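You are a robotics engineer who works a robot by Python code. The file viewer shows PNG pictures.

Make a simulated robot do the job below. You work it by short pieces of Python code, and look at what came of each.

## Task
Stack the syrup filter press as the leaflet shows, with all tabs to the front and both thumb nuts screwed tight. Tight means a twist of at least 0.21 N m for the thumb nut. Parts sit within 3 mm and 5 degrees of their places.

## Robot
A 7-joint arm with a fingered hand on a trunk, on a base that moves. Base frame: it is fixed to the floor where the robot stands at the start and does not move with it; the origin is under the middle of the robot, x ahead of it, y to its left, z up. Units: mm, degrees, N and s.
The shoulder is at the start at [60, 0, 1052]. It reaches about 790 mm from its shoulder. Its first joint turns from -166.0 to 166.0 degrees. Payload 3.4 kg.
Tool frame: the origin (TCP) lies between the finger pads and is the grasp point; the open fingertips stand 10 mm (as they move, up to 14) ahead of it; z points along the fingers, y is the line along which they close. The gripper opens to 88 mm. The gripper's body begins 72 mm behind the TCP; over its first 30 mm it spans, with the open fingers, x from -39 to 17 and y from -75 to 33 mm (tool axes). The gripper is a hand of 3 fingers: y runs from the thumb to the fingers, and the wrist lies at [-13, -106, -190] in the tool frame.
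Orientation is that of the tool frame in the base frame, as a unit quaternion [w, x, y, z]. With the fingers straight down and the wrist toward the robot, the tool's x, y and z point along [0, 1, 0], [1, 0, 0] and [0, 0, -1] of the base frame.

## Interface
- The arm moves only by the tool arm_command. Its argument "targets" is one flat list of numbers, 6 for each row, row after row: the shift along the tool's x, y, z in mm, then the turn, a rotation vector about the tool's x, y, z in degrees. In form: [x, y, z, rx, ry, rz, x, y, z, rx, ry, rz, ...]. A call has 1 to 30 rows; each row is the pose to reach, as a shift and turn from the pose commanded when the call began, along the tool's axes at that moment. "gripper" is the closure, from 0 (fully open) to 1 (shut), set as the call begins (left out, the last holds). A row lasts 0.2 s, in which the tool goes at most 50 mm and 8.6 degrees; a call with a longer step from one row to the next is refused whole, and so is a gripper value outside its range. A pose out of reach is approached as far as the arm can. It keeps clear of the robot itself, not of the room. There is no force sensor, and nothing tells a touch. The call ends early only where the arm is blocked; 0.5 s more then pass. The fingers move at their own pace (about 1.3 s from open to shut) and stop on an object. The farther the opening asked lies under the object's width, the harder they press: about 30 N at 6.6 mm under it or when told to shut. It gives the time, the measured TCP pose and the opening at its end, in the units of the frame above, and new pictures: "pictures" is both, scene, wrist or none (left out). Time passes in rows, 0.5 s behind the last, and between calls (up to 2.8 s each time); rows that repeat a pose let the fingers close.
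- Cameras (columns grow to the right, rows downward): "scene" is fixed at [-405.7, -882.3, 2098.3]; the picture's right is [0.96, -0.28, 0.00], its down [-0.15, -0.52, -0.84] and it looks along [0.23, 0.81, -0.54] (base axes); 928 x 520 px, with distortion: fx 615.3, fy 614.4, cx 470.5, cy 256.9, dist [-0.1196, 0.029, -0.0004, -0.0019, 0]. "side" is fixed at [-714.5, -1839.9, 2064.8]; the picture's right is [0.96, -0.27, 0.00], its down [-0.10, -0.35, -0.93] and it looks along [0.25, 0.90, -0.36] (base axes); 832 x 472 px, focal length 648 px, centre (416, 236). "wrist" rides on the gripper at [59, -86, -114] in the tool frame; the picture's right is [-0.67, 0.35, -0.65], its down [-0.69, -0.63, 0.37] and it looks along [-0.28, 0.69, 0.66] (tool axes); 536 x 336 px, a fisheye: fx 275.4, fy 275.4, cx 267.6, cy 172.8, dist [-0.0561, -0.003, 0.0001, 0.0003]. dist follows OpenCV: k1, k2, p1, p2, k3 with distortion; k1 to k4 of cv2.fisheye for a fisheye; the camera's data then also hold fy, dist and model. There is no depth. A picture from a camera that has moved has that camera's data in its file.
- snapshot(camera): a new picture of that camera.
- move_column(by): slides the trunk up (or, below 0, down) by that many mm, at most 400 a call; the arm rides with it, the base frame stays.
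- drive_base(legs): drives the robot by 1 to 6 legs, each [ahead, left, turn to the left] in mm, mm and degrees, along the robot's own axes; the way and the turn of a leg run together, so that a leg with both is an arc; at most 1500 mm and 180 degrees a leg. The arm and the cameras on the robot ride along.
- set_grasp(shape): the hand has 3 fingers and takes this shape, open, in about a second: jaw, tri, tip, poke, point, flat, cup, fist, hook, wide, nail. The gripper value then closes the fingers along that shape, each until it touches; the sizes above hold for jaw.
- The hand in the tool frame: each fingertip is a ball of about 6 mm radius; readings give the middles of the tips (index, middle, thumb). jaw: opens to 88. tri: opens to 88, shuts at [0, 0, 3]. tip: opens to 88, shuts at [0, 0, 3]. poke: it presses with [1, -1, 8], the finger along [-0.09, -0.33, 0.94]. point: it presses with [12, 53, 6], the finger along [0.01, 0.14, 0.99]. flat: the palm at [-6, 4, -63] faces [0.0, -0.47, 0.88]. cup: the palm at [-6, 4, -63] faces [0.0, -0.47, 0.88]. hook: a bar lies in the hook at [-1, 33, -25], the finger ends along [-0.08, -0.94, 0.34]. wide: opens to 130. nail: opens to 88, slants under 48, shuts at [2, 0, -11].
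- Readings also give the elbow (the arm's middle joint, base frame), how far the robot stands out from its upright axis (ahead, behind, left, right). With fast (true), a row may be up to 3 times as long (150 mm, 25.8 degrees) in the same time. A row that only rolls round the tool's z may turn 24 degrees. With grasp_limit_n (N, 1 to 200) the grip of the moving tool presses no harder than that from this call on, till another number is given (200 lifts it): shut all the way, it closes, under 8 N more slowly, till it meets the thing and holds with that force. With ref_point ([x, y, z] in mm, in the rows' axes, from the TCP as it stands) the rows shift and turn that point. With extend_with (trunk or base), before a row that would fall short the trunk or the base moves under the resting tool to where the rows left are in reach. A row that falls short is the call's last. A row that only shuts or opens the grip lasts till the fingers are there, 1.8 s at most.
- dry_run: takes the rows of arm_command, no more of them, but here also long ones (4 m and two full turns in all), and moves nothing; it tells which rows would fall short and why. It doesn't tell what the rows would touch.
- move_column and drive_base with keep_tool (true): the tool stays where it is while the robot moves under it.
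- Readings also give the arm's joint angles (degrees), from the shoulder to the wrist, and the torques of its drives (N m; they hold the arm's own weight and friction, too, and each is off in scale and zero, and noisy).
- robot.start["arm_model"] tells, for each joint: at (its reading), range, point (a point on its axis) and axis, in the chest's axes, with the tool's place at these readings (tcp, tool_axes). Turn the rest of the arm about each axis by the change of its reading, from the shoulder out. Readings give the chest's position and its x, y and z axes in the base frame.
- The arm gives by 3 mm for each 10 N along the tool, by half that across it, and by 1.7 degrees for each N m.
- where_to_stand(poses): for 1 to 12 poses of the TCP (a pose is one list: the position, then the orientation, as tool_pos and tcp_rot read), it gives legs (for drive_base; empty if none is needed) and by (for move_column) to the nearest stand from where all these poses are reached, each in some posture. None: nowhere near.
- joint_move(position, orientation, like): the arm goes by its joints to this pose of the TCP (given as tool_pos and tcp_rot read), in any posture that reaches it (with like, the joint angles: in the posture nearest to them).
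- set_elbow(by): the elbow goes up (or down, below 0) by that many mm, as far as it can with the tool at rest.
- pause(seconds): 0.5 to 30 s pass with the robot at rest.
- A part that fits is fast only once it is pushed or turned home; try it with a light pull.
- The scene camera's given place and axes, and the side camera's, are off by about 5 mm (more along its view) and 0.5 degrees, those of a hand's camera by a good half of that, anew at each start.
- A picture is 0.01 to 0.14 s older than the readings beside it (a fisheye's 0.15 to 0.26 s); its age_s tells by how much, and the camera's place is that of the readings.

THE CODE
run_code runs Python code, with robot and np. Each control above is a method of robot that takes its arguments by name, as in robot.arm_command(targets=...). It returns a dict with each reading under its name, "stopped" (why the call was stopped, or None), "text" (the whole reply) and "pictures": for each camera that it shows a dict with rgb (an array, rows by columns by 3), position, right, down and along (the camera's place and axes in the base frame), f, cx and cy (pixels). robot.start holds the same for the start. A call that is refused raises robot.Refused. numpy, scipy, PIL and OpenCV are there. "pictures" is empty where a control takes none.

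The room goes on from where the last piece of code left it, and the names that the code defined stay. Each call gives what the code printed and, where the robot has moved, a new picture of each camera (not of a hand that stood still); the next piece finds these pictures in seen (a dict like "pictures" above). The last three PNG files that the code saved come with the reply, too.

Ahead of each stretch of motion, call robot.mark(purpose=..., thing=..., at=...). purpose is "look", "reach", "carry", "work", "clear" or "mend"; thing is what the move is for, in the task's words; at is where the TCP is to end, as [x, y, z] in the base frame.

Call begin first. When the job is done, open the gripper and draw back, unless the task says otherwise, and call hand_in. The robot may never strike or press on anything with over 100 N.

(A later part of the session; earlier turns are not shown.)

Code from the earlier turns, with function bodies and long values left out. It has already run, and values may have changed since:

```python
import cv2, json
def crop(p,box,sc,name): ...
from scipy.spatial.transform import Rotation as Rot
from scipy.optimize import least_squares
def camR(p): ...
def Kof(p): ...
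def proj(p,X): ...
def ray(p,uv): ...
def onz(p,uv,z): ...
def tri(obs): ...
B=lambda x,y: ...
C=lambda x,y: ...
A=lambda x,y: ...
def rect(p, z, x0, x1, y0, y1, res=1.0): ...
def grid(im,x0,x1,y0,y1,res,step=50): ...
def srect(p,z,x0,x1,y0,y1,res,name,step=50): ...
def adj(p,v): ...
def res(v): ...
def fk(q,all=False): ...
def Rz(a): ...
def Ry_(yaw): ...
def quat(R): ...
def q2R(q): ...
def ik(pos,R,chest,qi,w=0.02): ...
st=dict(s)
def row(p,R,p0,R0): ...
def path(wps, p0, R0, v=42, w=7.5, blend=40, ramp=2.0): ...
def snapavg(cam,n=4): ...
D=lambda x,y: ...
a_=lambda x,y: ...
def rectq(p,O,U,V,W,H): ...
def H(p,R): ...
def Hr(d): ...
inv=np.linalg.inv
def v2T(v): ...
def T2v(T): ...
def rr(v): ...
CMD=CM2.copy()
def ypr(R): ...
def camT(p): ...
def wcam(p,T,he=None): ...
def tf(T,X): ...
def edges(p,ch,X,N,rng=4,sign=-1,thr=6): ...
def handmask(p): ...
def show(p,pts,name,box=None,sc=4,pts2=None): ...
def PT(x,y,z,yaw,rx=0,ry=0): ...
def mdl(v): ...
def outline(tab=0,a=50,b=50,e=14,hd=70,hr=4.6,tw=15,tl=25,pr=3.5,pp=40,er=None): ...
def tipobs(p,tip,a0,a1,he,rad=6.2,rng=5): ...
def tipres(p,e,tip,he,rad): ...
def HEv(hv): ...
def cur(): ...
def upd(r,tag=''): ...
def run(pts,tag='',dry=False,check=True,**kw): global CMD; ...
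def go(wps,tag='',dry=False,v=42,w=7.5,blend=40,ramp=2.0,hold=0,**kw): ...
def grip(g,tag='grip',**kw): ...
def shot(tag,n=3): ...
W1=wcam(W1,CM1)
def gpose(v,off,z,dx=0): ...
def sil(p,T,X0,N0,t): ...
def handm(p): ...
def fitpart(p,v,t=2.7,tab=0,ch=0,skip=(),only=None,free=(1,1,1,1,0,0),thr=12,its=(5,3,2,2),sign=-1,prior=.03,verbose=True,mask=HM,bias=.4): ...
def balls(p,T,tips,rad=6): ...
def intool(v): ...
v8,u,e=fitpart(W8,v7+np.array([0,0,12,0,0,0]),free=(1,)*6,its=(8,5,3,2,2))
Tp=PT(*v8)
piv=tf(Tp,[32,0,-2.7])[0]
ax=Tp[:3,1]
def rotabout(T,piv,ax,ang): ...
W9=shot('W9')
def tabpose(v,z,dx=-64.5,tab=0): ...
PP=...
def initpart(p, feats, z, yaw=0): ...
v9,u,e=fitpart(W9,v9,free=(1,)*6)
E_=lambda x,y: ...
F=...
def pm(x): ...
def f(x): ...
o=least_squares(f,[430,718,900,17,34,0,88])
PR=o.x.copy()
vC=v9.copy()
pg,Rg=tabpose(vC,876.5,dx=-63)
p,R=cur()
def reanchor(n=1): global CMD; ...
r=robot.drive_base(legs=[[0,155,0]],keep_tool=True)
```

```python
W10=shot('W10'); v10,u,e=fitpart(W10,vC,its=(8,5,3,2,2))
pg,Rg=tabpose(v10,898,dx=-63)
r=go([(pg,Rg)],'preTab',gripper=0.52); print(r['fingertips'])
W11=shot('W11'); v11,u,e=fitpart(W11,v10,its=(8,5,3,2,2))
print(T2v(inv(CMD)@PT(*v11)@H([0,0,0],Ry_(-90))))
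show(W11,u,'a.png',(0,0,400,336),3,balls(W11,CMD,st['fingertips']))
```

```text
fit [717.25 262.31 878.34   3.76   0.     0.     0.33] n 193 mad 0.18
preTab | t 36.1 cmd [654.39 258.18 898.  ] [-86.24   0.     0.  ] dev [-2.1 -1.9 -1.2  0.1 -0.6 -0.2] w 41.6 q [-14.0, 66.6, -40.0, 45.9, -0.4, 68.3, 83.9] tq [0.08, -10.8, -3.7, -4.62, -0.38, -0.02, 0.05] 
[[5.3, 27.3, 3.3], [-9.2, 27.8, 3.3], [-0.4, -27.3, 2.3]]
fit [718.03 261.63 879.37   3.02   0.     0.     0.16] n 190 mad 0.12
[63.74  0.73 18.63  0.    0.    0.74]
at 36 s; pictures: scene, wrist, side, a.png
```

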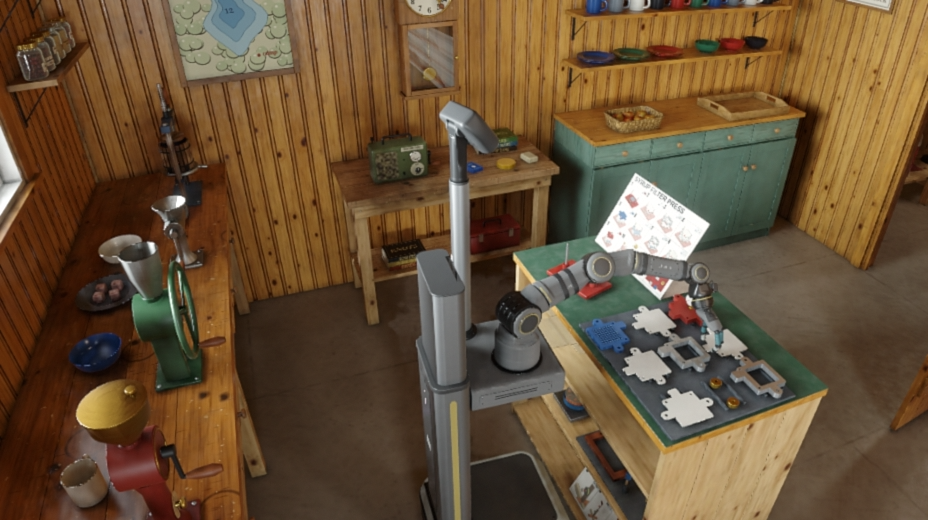

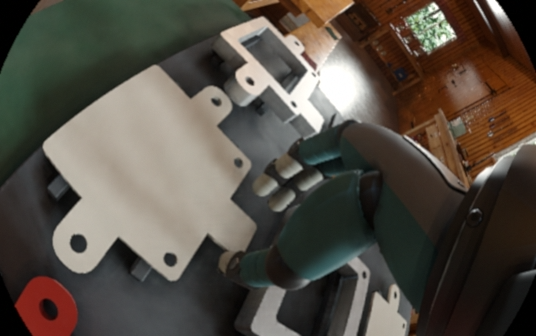

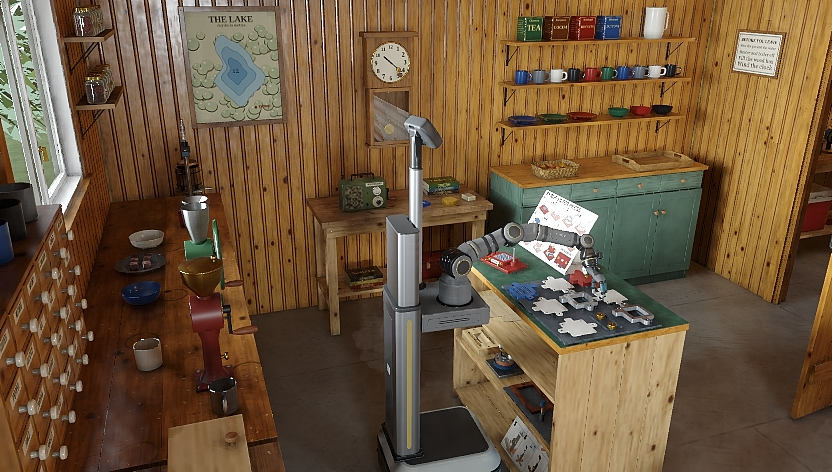

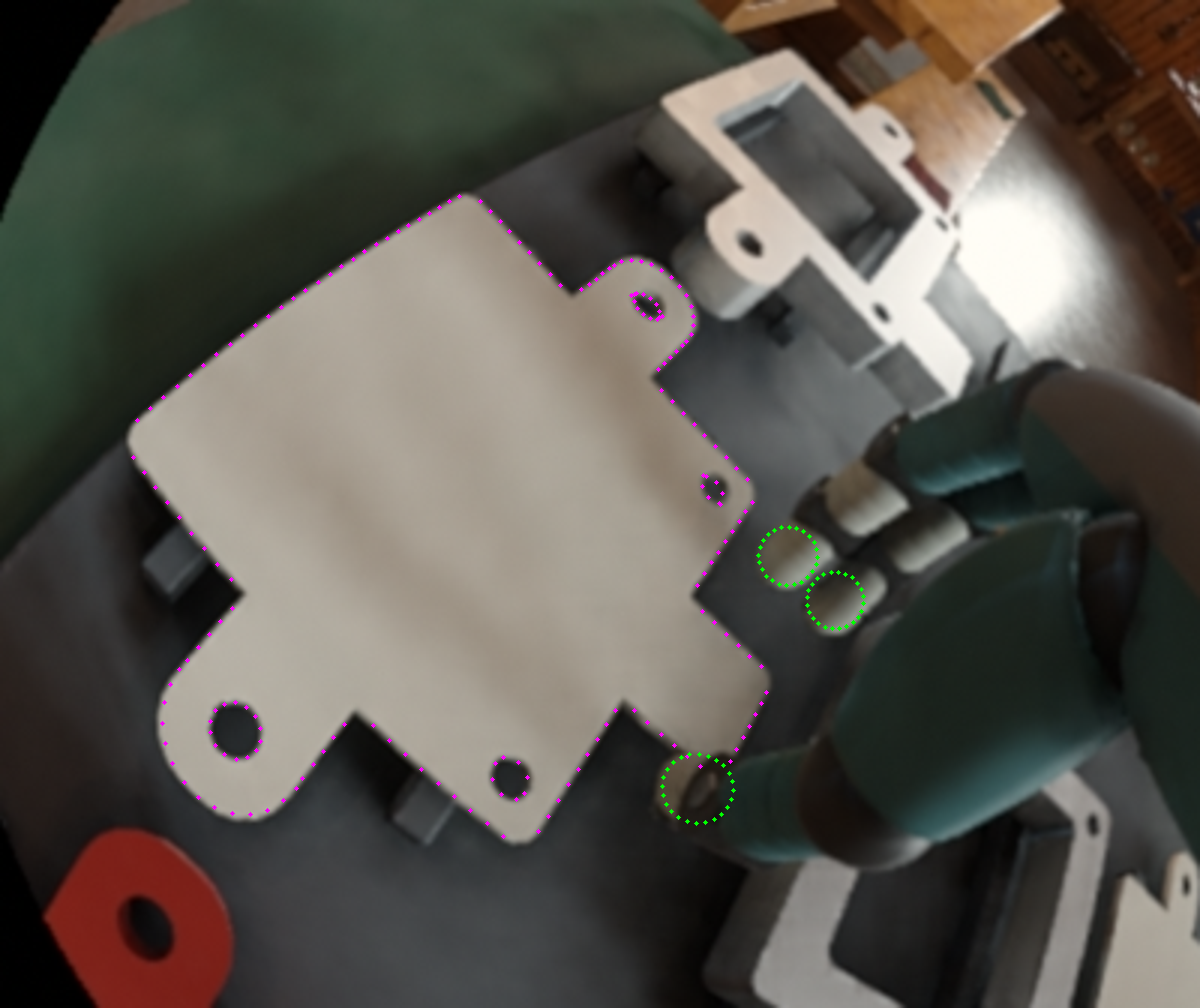

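```python
def handm2():
    m=np.zeros((336,536),np.uint8)
    cv2.fillPoly(m,[np.array([(214,262),(222,246),(245,246),(268,244),(262,214),(246,190),(255,170),(300,134),(350,116),(536,100),(536,336),(415,336),(380,262),(340,275),(310,290),(285,294),(240,290),(218,278)],np.int32)],1)
    return m>0
HM2=handm2()
def intoolL(v,T=None): return T2v(inv(CMD if T is None else T)@PT(*v)@H([0,0,0],Ry_(-90)))
pg,Rg=tabpose(v11,876.6,dx=-63)
r=go([(pg,Rg)],'atTab',v=10,ramp=1.5)
r=grip(0.85,grasp_limit_n=15)
W12=shot('W12'); v12,u,e=fitpart(W12,v11,its=(8,5,3,2,2),free=(1,)*6,mask=HM2); print(intoolL(v12))
show(W12,u,'a.png',(0,0,400,336),3,balls(W12,CMD,st['fingertips']))
```

```text
atTab | t 37.4 cmd [655.12 258.31 876.6 ] [-86.98   0.     0.  ] dev [ 0.2 -2.   1.7  0.  -0.6  0.1] w 41.6 q [-13.3, 69.5, -39.7, 43.7, -0.2, 68.0, 85.5] tq [-0.3, -9.95, -2.48, -2.97, -0.06, -0.03, 0.01] 
grip | t 39.2 cmd [655.12 258.31 876.6 ] [-86.98   0.     0.  ] dev [-1.1 -2.2 -0.4  0.1 -0.5  0.1] w 11.5 q [-13.3, 69.6, -39.6, 43.9, -0.1, 67.9, 85.6] tq [-0.58, -10.48, -2.42, -3.7, -0.03, -0.19, 0.01] 
[[4.5, 6.7, 0.8], [-9.3, 7.1, 1.1], [0.2, -2.7, -0.1]]
fit [716.78 255.53 870.94   1.85  -4.43  -6.68   0.39] n 31 mad 0.11
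[61.42  6.02  5.66 -4.49  6.64  1.17]
at 39 s; pictures: scene, wrist, side, a.png
```

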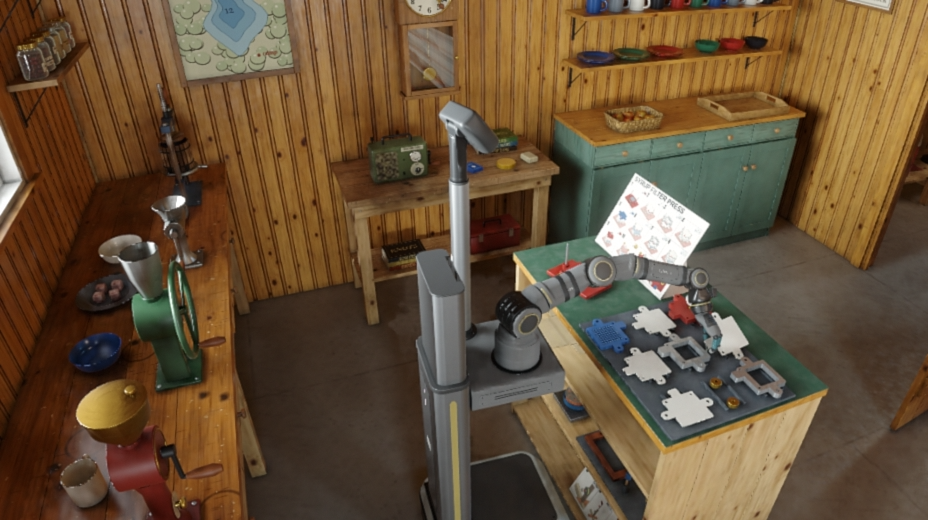

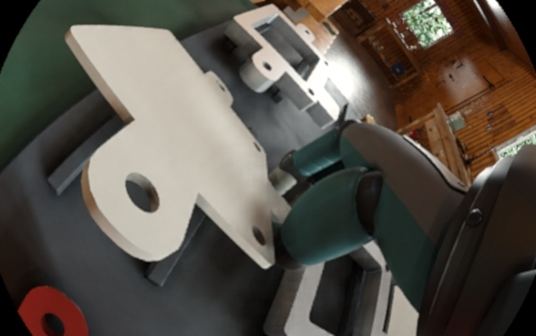

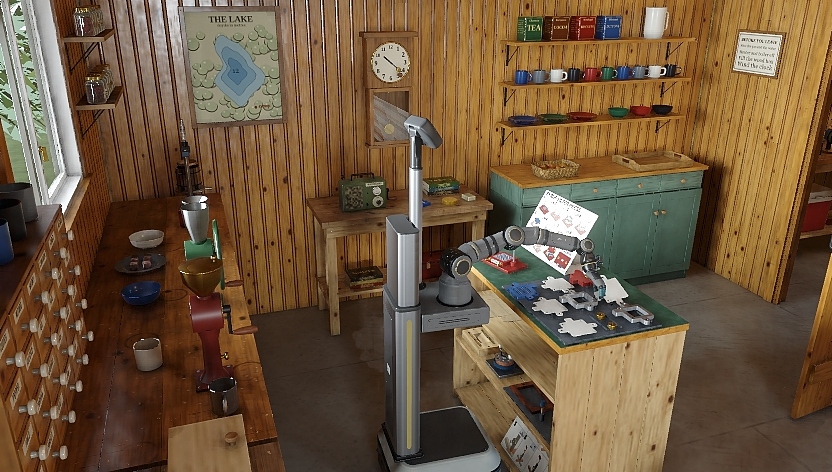

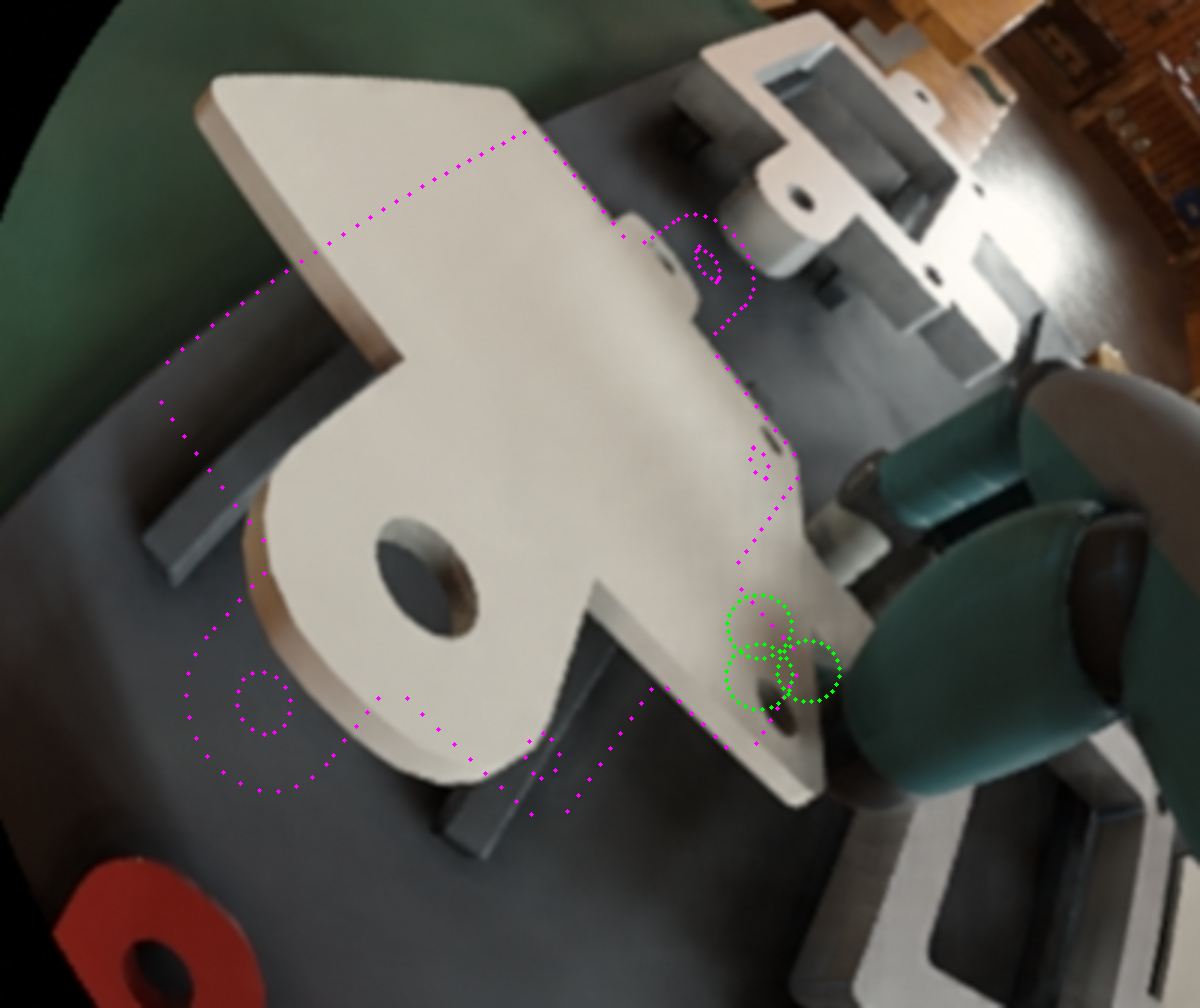

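```python
def init6(p,feats,v0):
    def f(x): return np.concatenate([proj(p,tf(PT(*x),a))[0]-np.array(u) for a,u in feats])
    o=least_squares(f,v0); print('init res',np.abs(o.fun).max()); return o.x
S3=lambda x,y:((x+.5)/3-.5,(y+.5)/3-.5)
v12=init6(W12,[((0,68,0),S3(428,577)),((49,49,0),S3(216,78)),((49,-49,0),S3(508,92)),((13,50,0),S3(403,358)),((-13,50,0),S3(598,578)),((-41,41,0),S3(778,708)),((-41,-41,0),S3(771,440))],[718,261,900,3,20,-10])
v12,u,e=fitpart(W12,v12,free=(1,)*6,mask=HM2,t=3); print(intoolL(v12))
print('tab edges in tool',tf(inv(CMD)@PT(*v12),[[-52,13,-1.5],[-74,13,-1.5],[-52,-13,-1.5],[-74,-13,-1.5]]))
print('world',tf(PT(*v12),[[0,-81,-3],[50,-50,-3],[-50,-50,-3],[0,81,-3]]))
show(W12,u,'a.png',(0,0,400,336),3)
crop(seen['side'],(570,250,650,320),12,'b.png')
# rail end corners
for n,a,b in [('rail top1',S3(143,538),None)]: print(onz(W12,[S3(143,538),S3(174,570),S3(444,828),S3(483,850)],875.5))
print(onz(W12,[S3(176,586),S3(485,858)],865),onz(W12,[S3(176,586),S3(485,858)],860))
```

```text
init res 1.5195867965338294
fit [716.88 261.36 907.39   6.22  26.85  -8.71   0.16] n 131 mad 0.11
[ 61.83   0.21 -30.79  27.08   7.96  -3.13]
tab edges in tool [[  9.48 -10.98 -27.72]
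 [-12.28 -10.53 -24.51]
 [ 11.68  12.14 -16.03]
 [-10.08  12.59 -12.82]]
world [[727.81 191.19 868.31]
 [773.07 222.2  889.55]
 [674.41 214.96 874.95]
 [706.53 334.3  941.18]]
[[743.57 323.78 875.5 ]
 [736.73 322.8  875.5 ]
 [683.88 319.72 875.5 ]
 [677.44 318.36 875.5 ]]
[[737.38 322.09 865.  ]
 [673.75 316.7  865.  ]] [[738.61 321.14 860.  ]
 [672.43 315.54 860.  ]]
at 39 s; pictures: a.png, b.png
```

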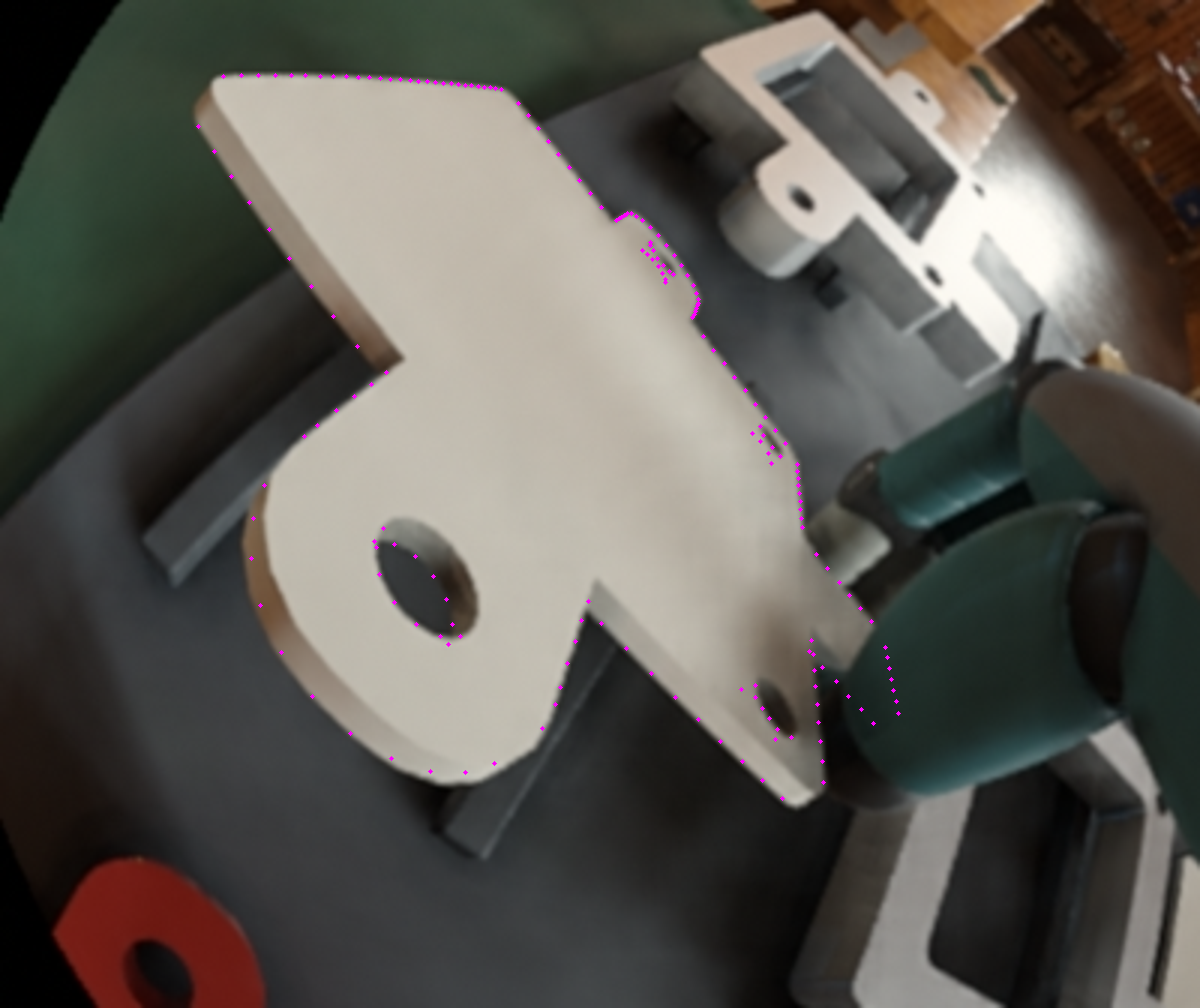

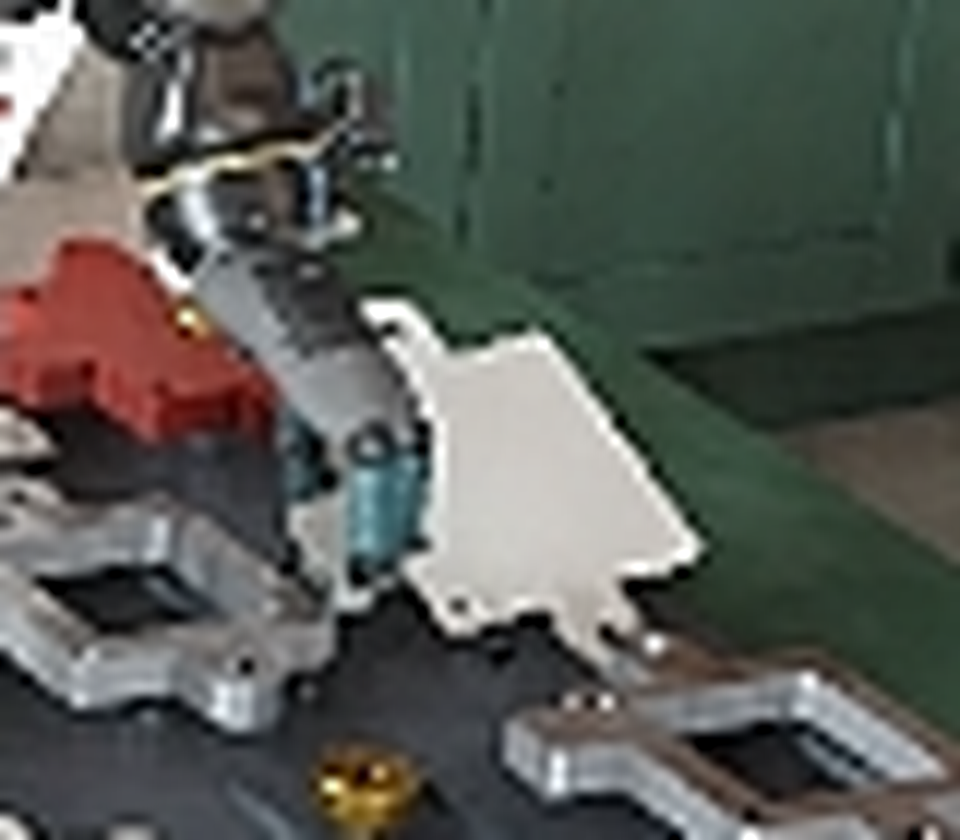

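```python
r=grip(0.76)
W13=shot('W13',2); crop(W13,(0,0,400,336),2.5,'a.png')
r=grip(0.58)
W14=shot('W14'); v14,u,e=fitpart(W14,v11,its=(12,8,5,3,2,2),free=(1,)*6,mask=HM2,t=3); print(intoolL(v14))
show(W14,u,'b.png',(0,0,400,336),3,balls(W14,CMD,st['fingertips']))
```

```text
grip | t 40.5 cmd [655.12 258.31 876.6 ] [-86.98   0.     0.  ] dev [-0.  -2.2 -0.4  0.1 -0.5  0.1] w 21.7 q [-13.3, 69.6, -39.6, 43.9, -0.1, 67.8, 85.5] tq [0.39, -10.14, -2.96, -3.73, -0.37, 0.02, 0.05] 
[[5.0, 10.5, 1.4], [-8.9, 12.4, 1.8], [-0.2, -8.1, -0.7]]
grip | t 41.8 cmd [655.12 258.31 876.6 ] [-86.98   0.     0.  ] dev [-0.2 -2.7  2.3  0.1 -0.3 -0.4] w 39.1 q [-12.7, 70.0, -39.5, 42.5, 0.0, 69.2, 85.5] tq [0.0, -8.75, -0.73, -2.31, 0.42, 0.08, -0.1] 
[[5.3, 30.5, 2.6], [-9.3, 23.4, 3.1], [0.9, -22.8, 3.0]]
fit [714.85 262.97 876.5   11.04  -5.25  -9.3    0.35] n 50 mad 0.1
[59.89 -1.51  0.1  -4.59  9.65 -7.99]
at 42 s; pictures: scene, wrist, side, a.png, b.png
```

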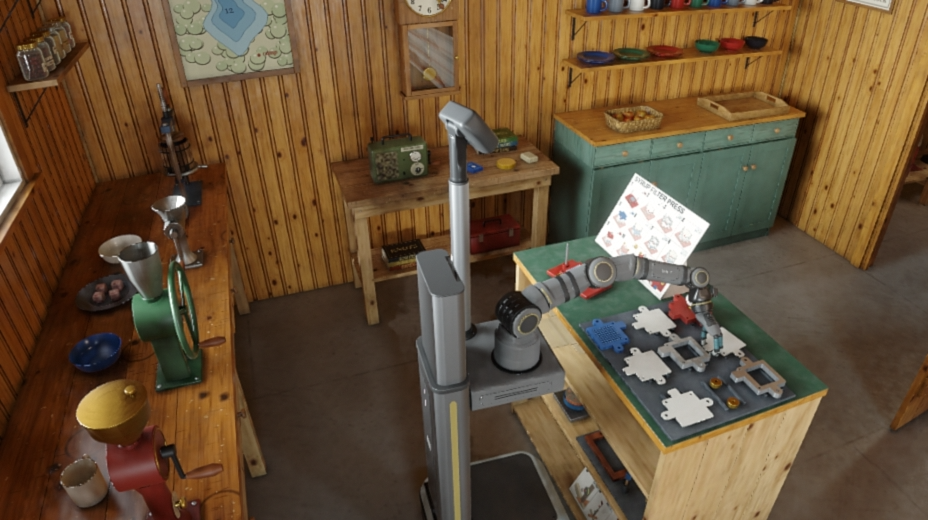

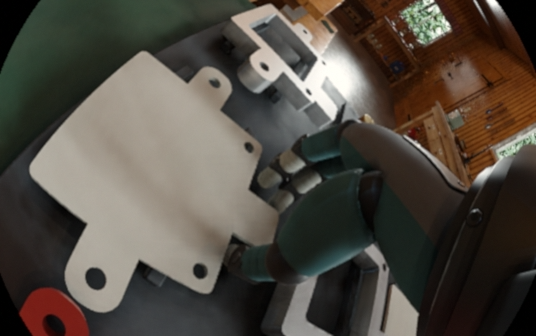

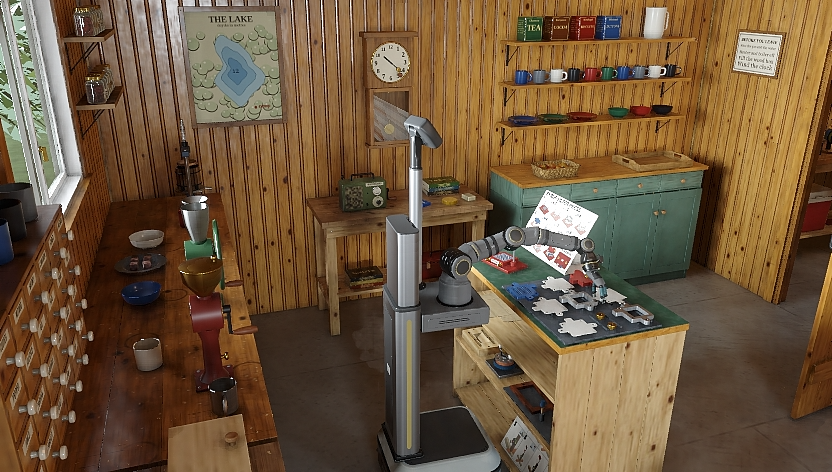

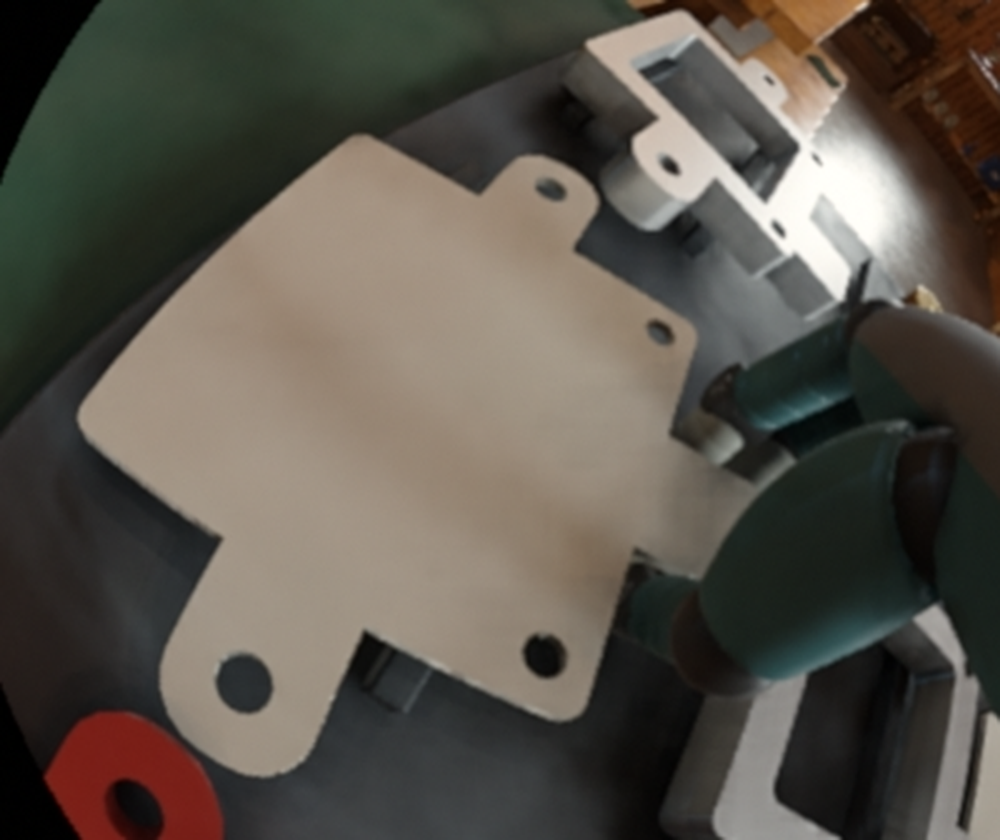

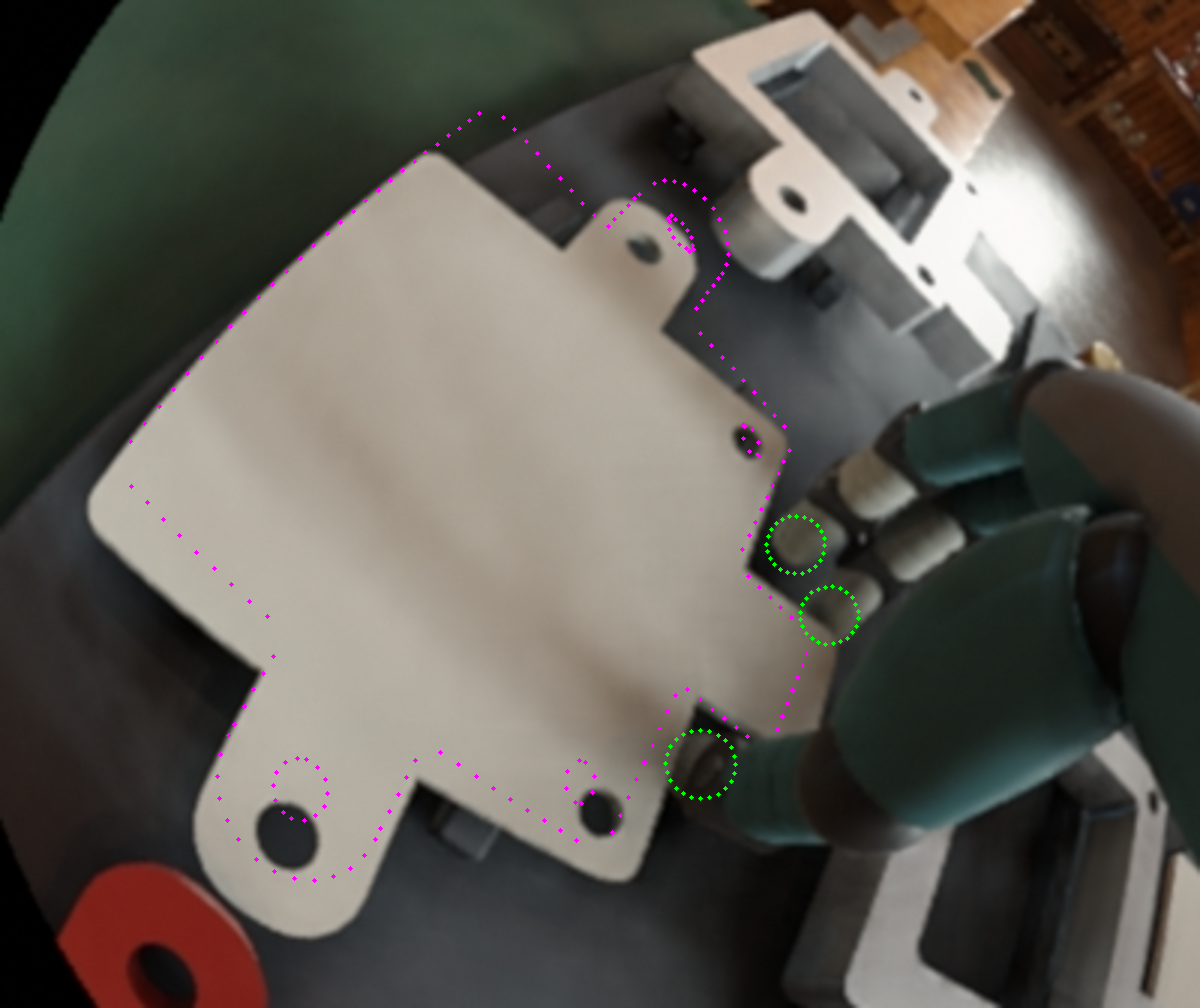

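```python
v14=initpart(W14,[((0,68),S3(287,835)),((-41,41),S3(601,813)),((0,-68),S3(643,249)),((-41,-41),S3(747,441))],878.5)
v14,u,e=fitpart(W14,v14,free=(1,)*6,mask=HM2,t=3); print(intoolL(v14))
v13=initpart(W13,[((0,68),D(244,682)),((-41,41),D(544,655)),((0,-68),D(549,188)),((-41,-41),D(659,332))],883)
v13,u13,e=fitpart(W13,v13,free=(1,)*6,mask=HM2,t=3,its=(10,6,3,2,2)); print(intoolL(v13,W13['T']))
print('tab edges in tool',tf(inv(W13['T'])@PT(*v13),[[-52,13,-1.5],[-74,13,-1.5],[-52,-13,-1.5],[-74,-13,-1.5]]))
show(W14,u,'b.png',(0,0,400,336),3); show(W13,u13,'a.png',(0,0,400,336),3,balls(W13,W13['T'],W13['tips']))
```

```text
fit [715.33 270.63 877.44  12.57  -0.04  -0.     0.15] n 164 mad 0.1
[60.77 -9.13 -0.84 -0.04  0.01 -9.55]
fit [716.37 269.3  885.67  12.44   1.67  11.55   0.14] n 159 mad 0.11
[ 61.74  -7.75  -9.07   0.72 -11.66  -9.39]
tab edges in tool [[  9.12 -12.08 -18.38]
 [-12.14  -8.48 -22.78]
 [ 13.3   13.57 -17.63]
 [ -7.96  17.17 -22.03]]
at 42 s; pictures: b.png, a.png
```

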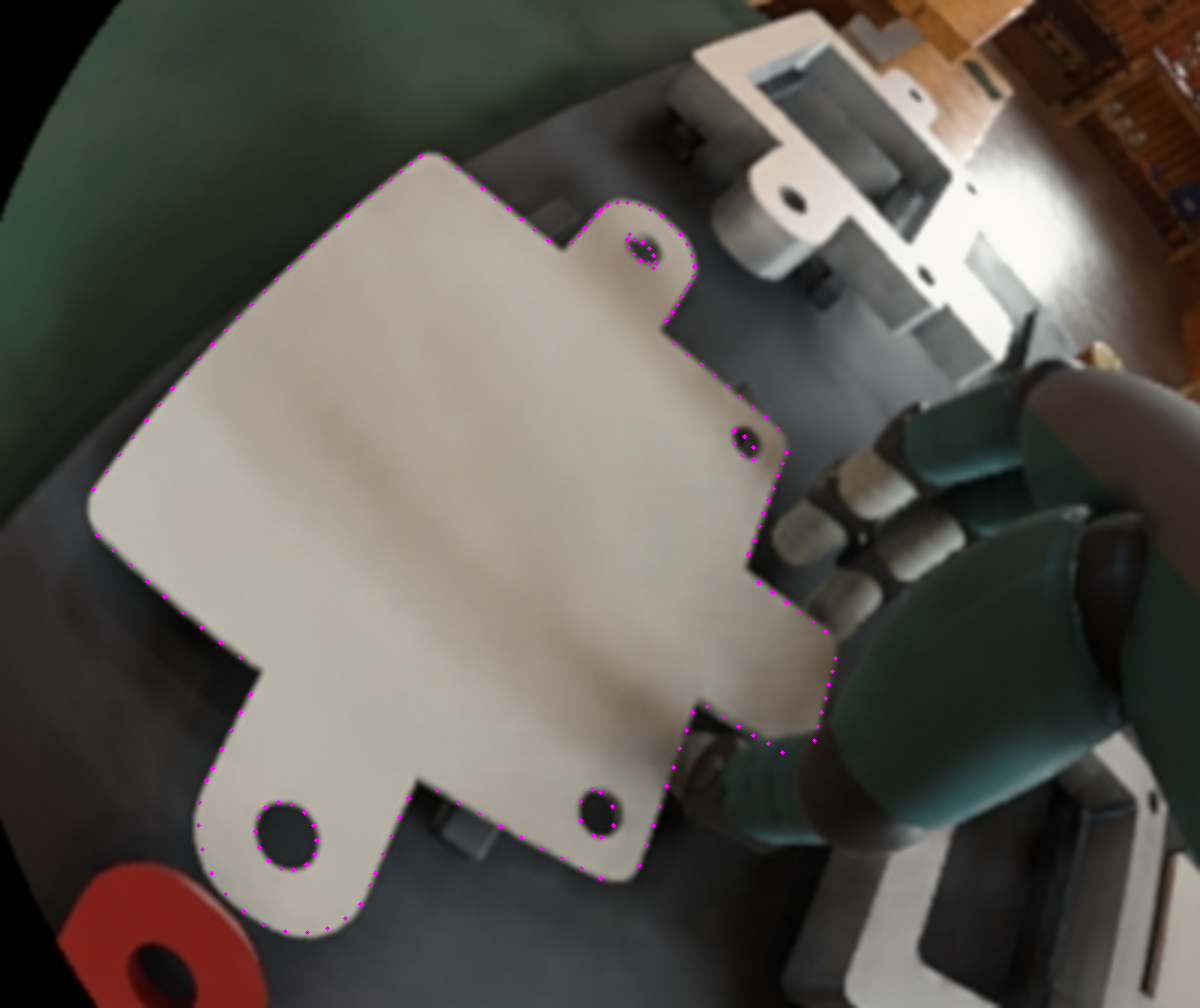

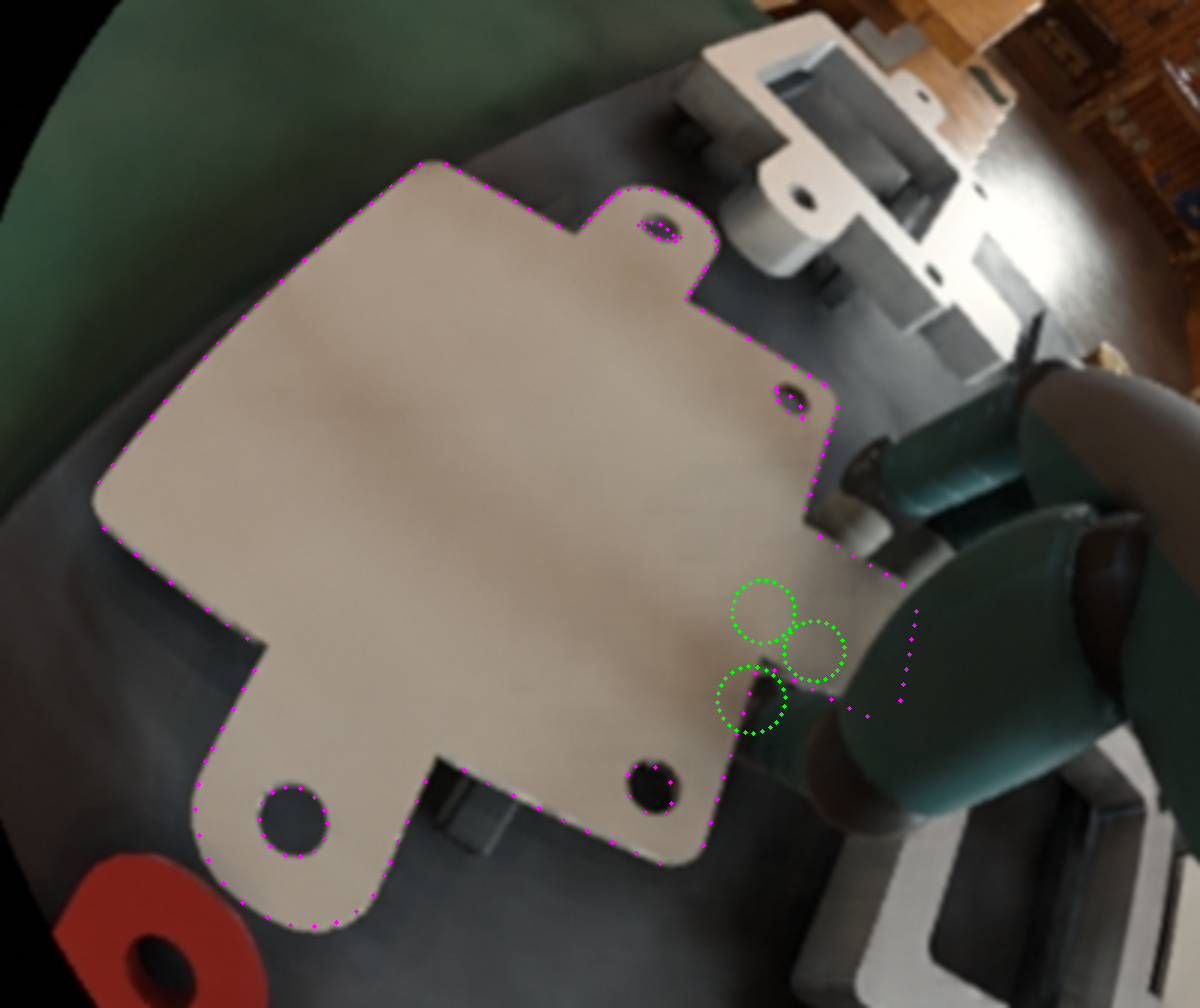

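```python
pg,Rg=tabpose(v14,880.7,dx=-63)
r=go([(pg,Rg)],'atTab',v=6,w=4,ramp=1.5,gripper=0.52); print(r['fingertips'])
W15=shot('W15',2); v15,u,e=fitpart(W15,v14,its=(8,5,3,2,2),free=(1,)*6,mask=HM2,t=3); print(intoolL(v15))
```

```text
atTab | t 43.2 cmd [653.84 256.92 880.7 ] [-77.43   0.     0.  ] dev [ 0.4 -1.4  0.9  0.1 -0.1 -0.2] w 44.0 q [-16.0, 63.4, -38.8, 55.4, -1.9, 57.4, 77.7] tq [-0.41, -11.31, -3.82, -4.32, -0.4, -0.06, 0.06] 
[[4.6, 26.9, 2.6], [-7.8, 28.4, 2.9], [0.0, -28.8, 2.7]]
fit [715.56 269.9  879.12  12.33  -0.05  -0.02   0.13] n 165 mad 0.11
[63.07  0.76  1.58 -0.05  0.02  0.24]
at 43 s; pictures: scene, wrist, side
```

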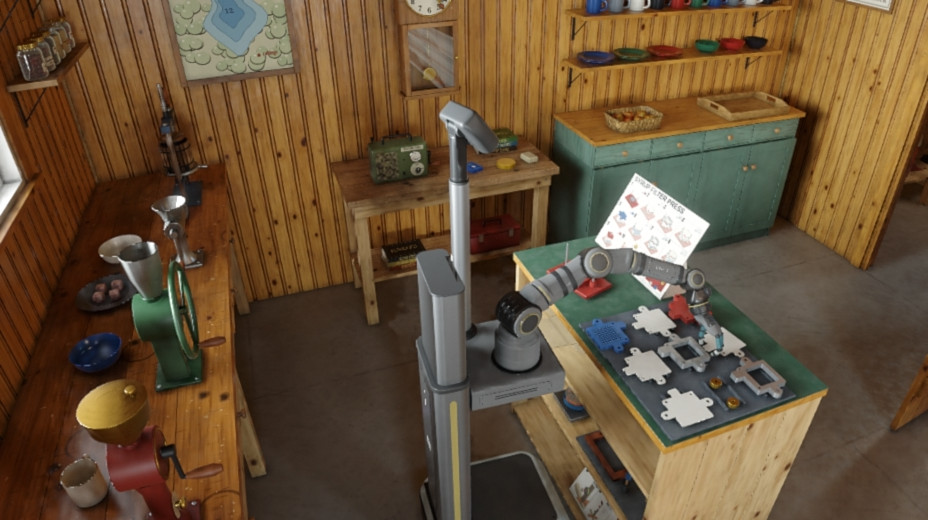

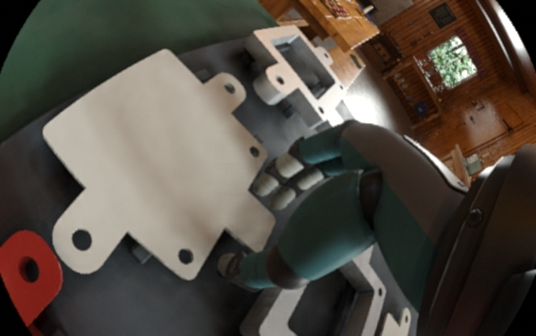

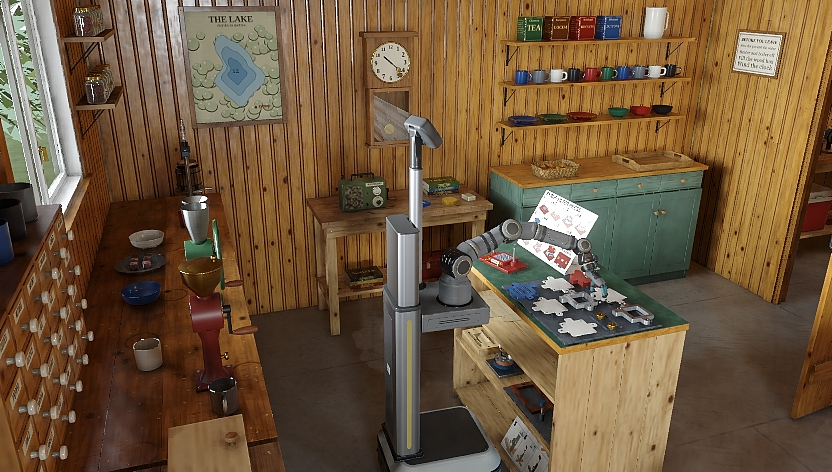

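```python
r=grip(0.76,grasp_limit_n=5)
W16=shot('W16',2); v16,u,e=fitpart(W16,v15,its=(10,6,3,2,2),free=(1,)*6,mask=HM2,t=3); print(intoolL(v16))
show(W16,u,'a.png',(0,0,400,336),3,balls(W16,CMD,st['fingertips']))
```

```text
grip | t 44.7 cmd [653.84 256.92 880.7 ] [-77.43   0.     0.  ] dev [ 0.3 -1.3  1.   0.1 -0.2 -0.2] w 26.0 q [-16.0, 63.4, -38.8, 55.4, -1.9, 57.5, 77.7] tq [0.03, -10.91, -3.58, -4.6, -0.37, -0.07, 0.02] 
[[5.4, 18.9, 3.0], [-9.7, 19.0, 3.1], [-0.3, -18.4, 2.3]]
fit [715.69 270.   879.06  11.99   0.22   0.2    0.14] n 166 mad 0.1
[63.22  0.69  1.64  0.22 -0.2   0.58]
at 45 s; pictures: scene, wrist, side, a.png
```

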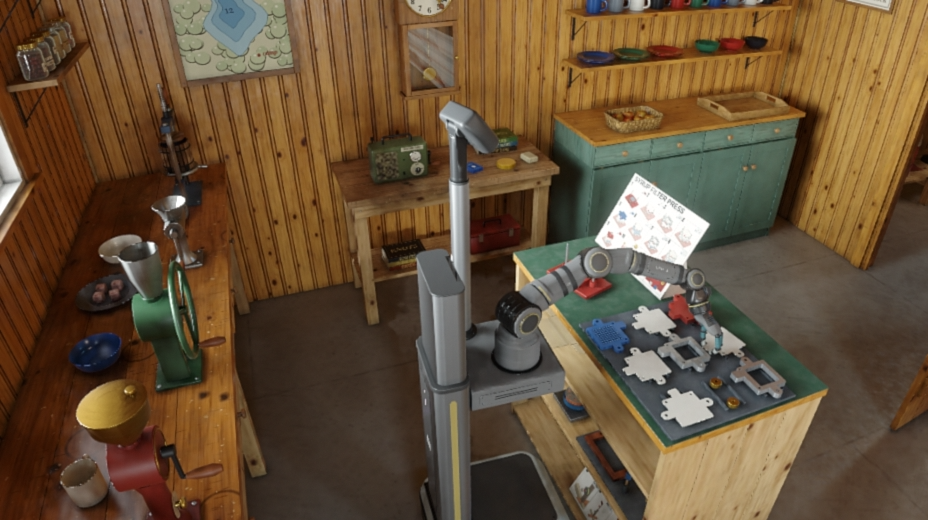

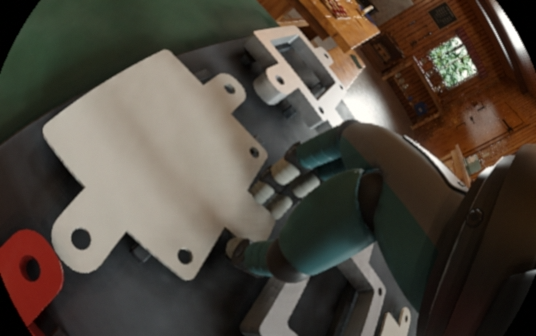

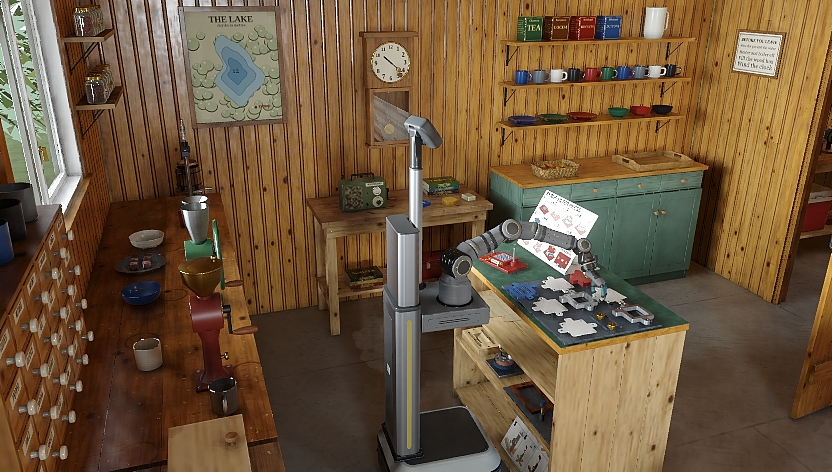

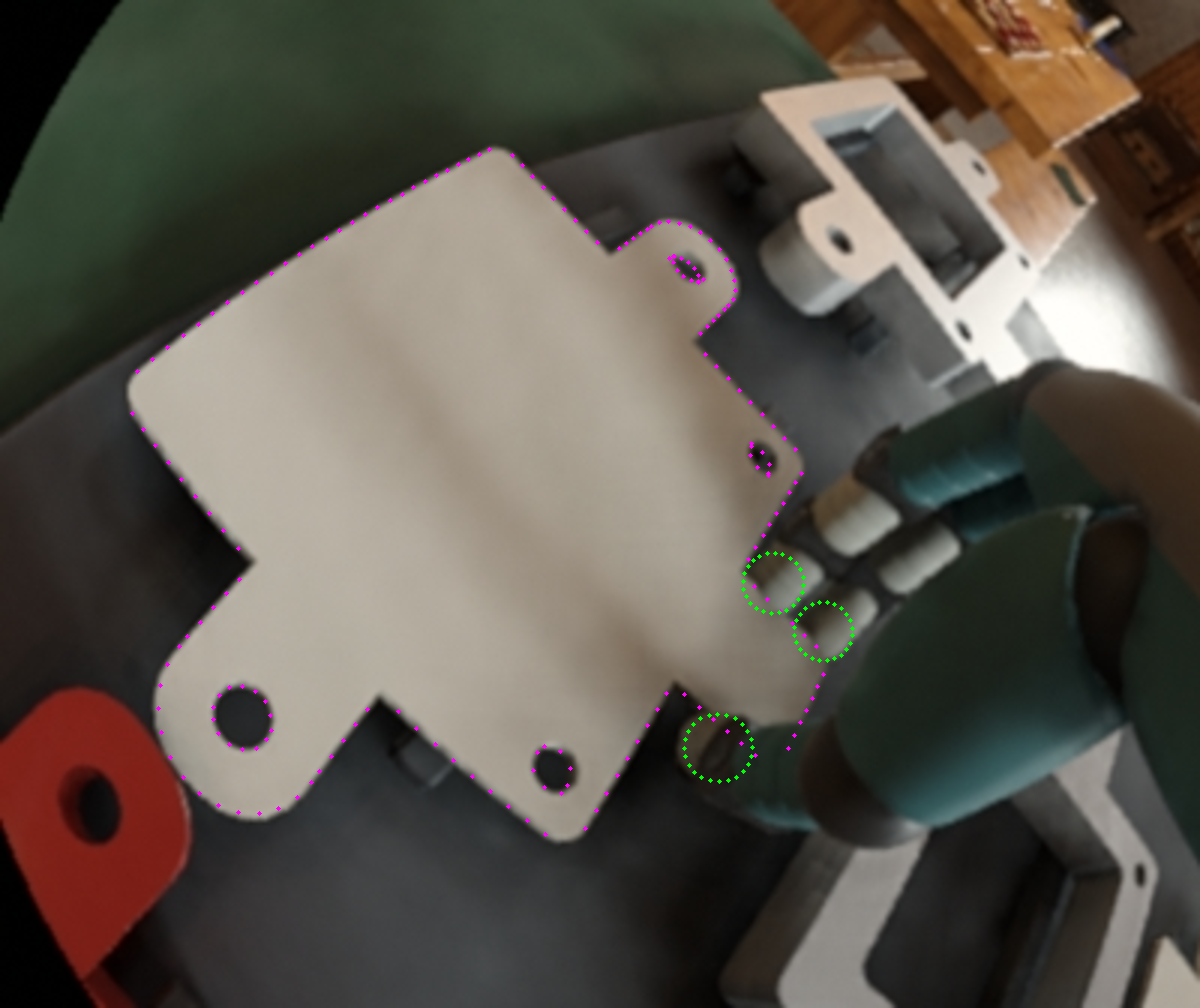

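```python
robot.mark(purpose='carry',thing='first filter paper',at=[377,702,902])
p,R=cur()
r=go([(p+[0,0,25],R)],'liftC',v=8,ramp=2); print(r['fingertips'])
W17=shot('W17',2); v17,u,e=fitpart(W17,v16+np.array([0,0,25,0,0,0]),its=(14,10,6,3,2,2),free=(1,)*6,mask=HM2,t=3); print(intoolL(v17))
show(W17,u,'a.png',(0,0,400,336),3,balls(W17,CMD,st['fingertips']))
```

```text
liftC | t 46.4 cmd [653.84 256.92 905.7 ] [-77.43   0.     0.  ] dev [-1.8 -2.7 -0.8  0.1 -0.1 -0.2] w 26.0 q [-16.0, 60.7, -39.1, 55.4, -2.2, 59.5, 76.1] tq [-0.04, -11.3, -3.48, -4.99, -0.42, -0.04, -0.01] 
[[5.4, 18.9, 3.0], [-9.7, 19.0, 3.1], [-0.3, -18.4, 2.3]]
fit [715.51 270.   899.49  11.78   0.45   3.7    0.2 ] n 166 mad 0.12
[63.05  0.65  6.21  0.48 -3.7   0.79]
at 46 s; pictures: scene, wrist, side, a.png
```

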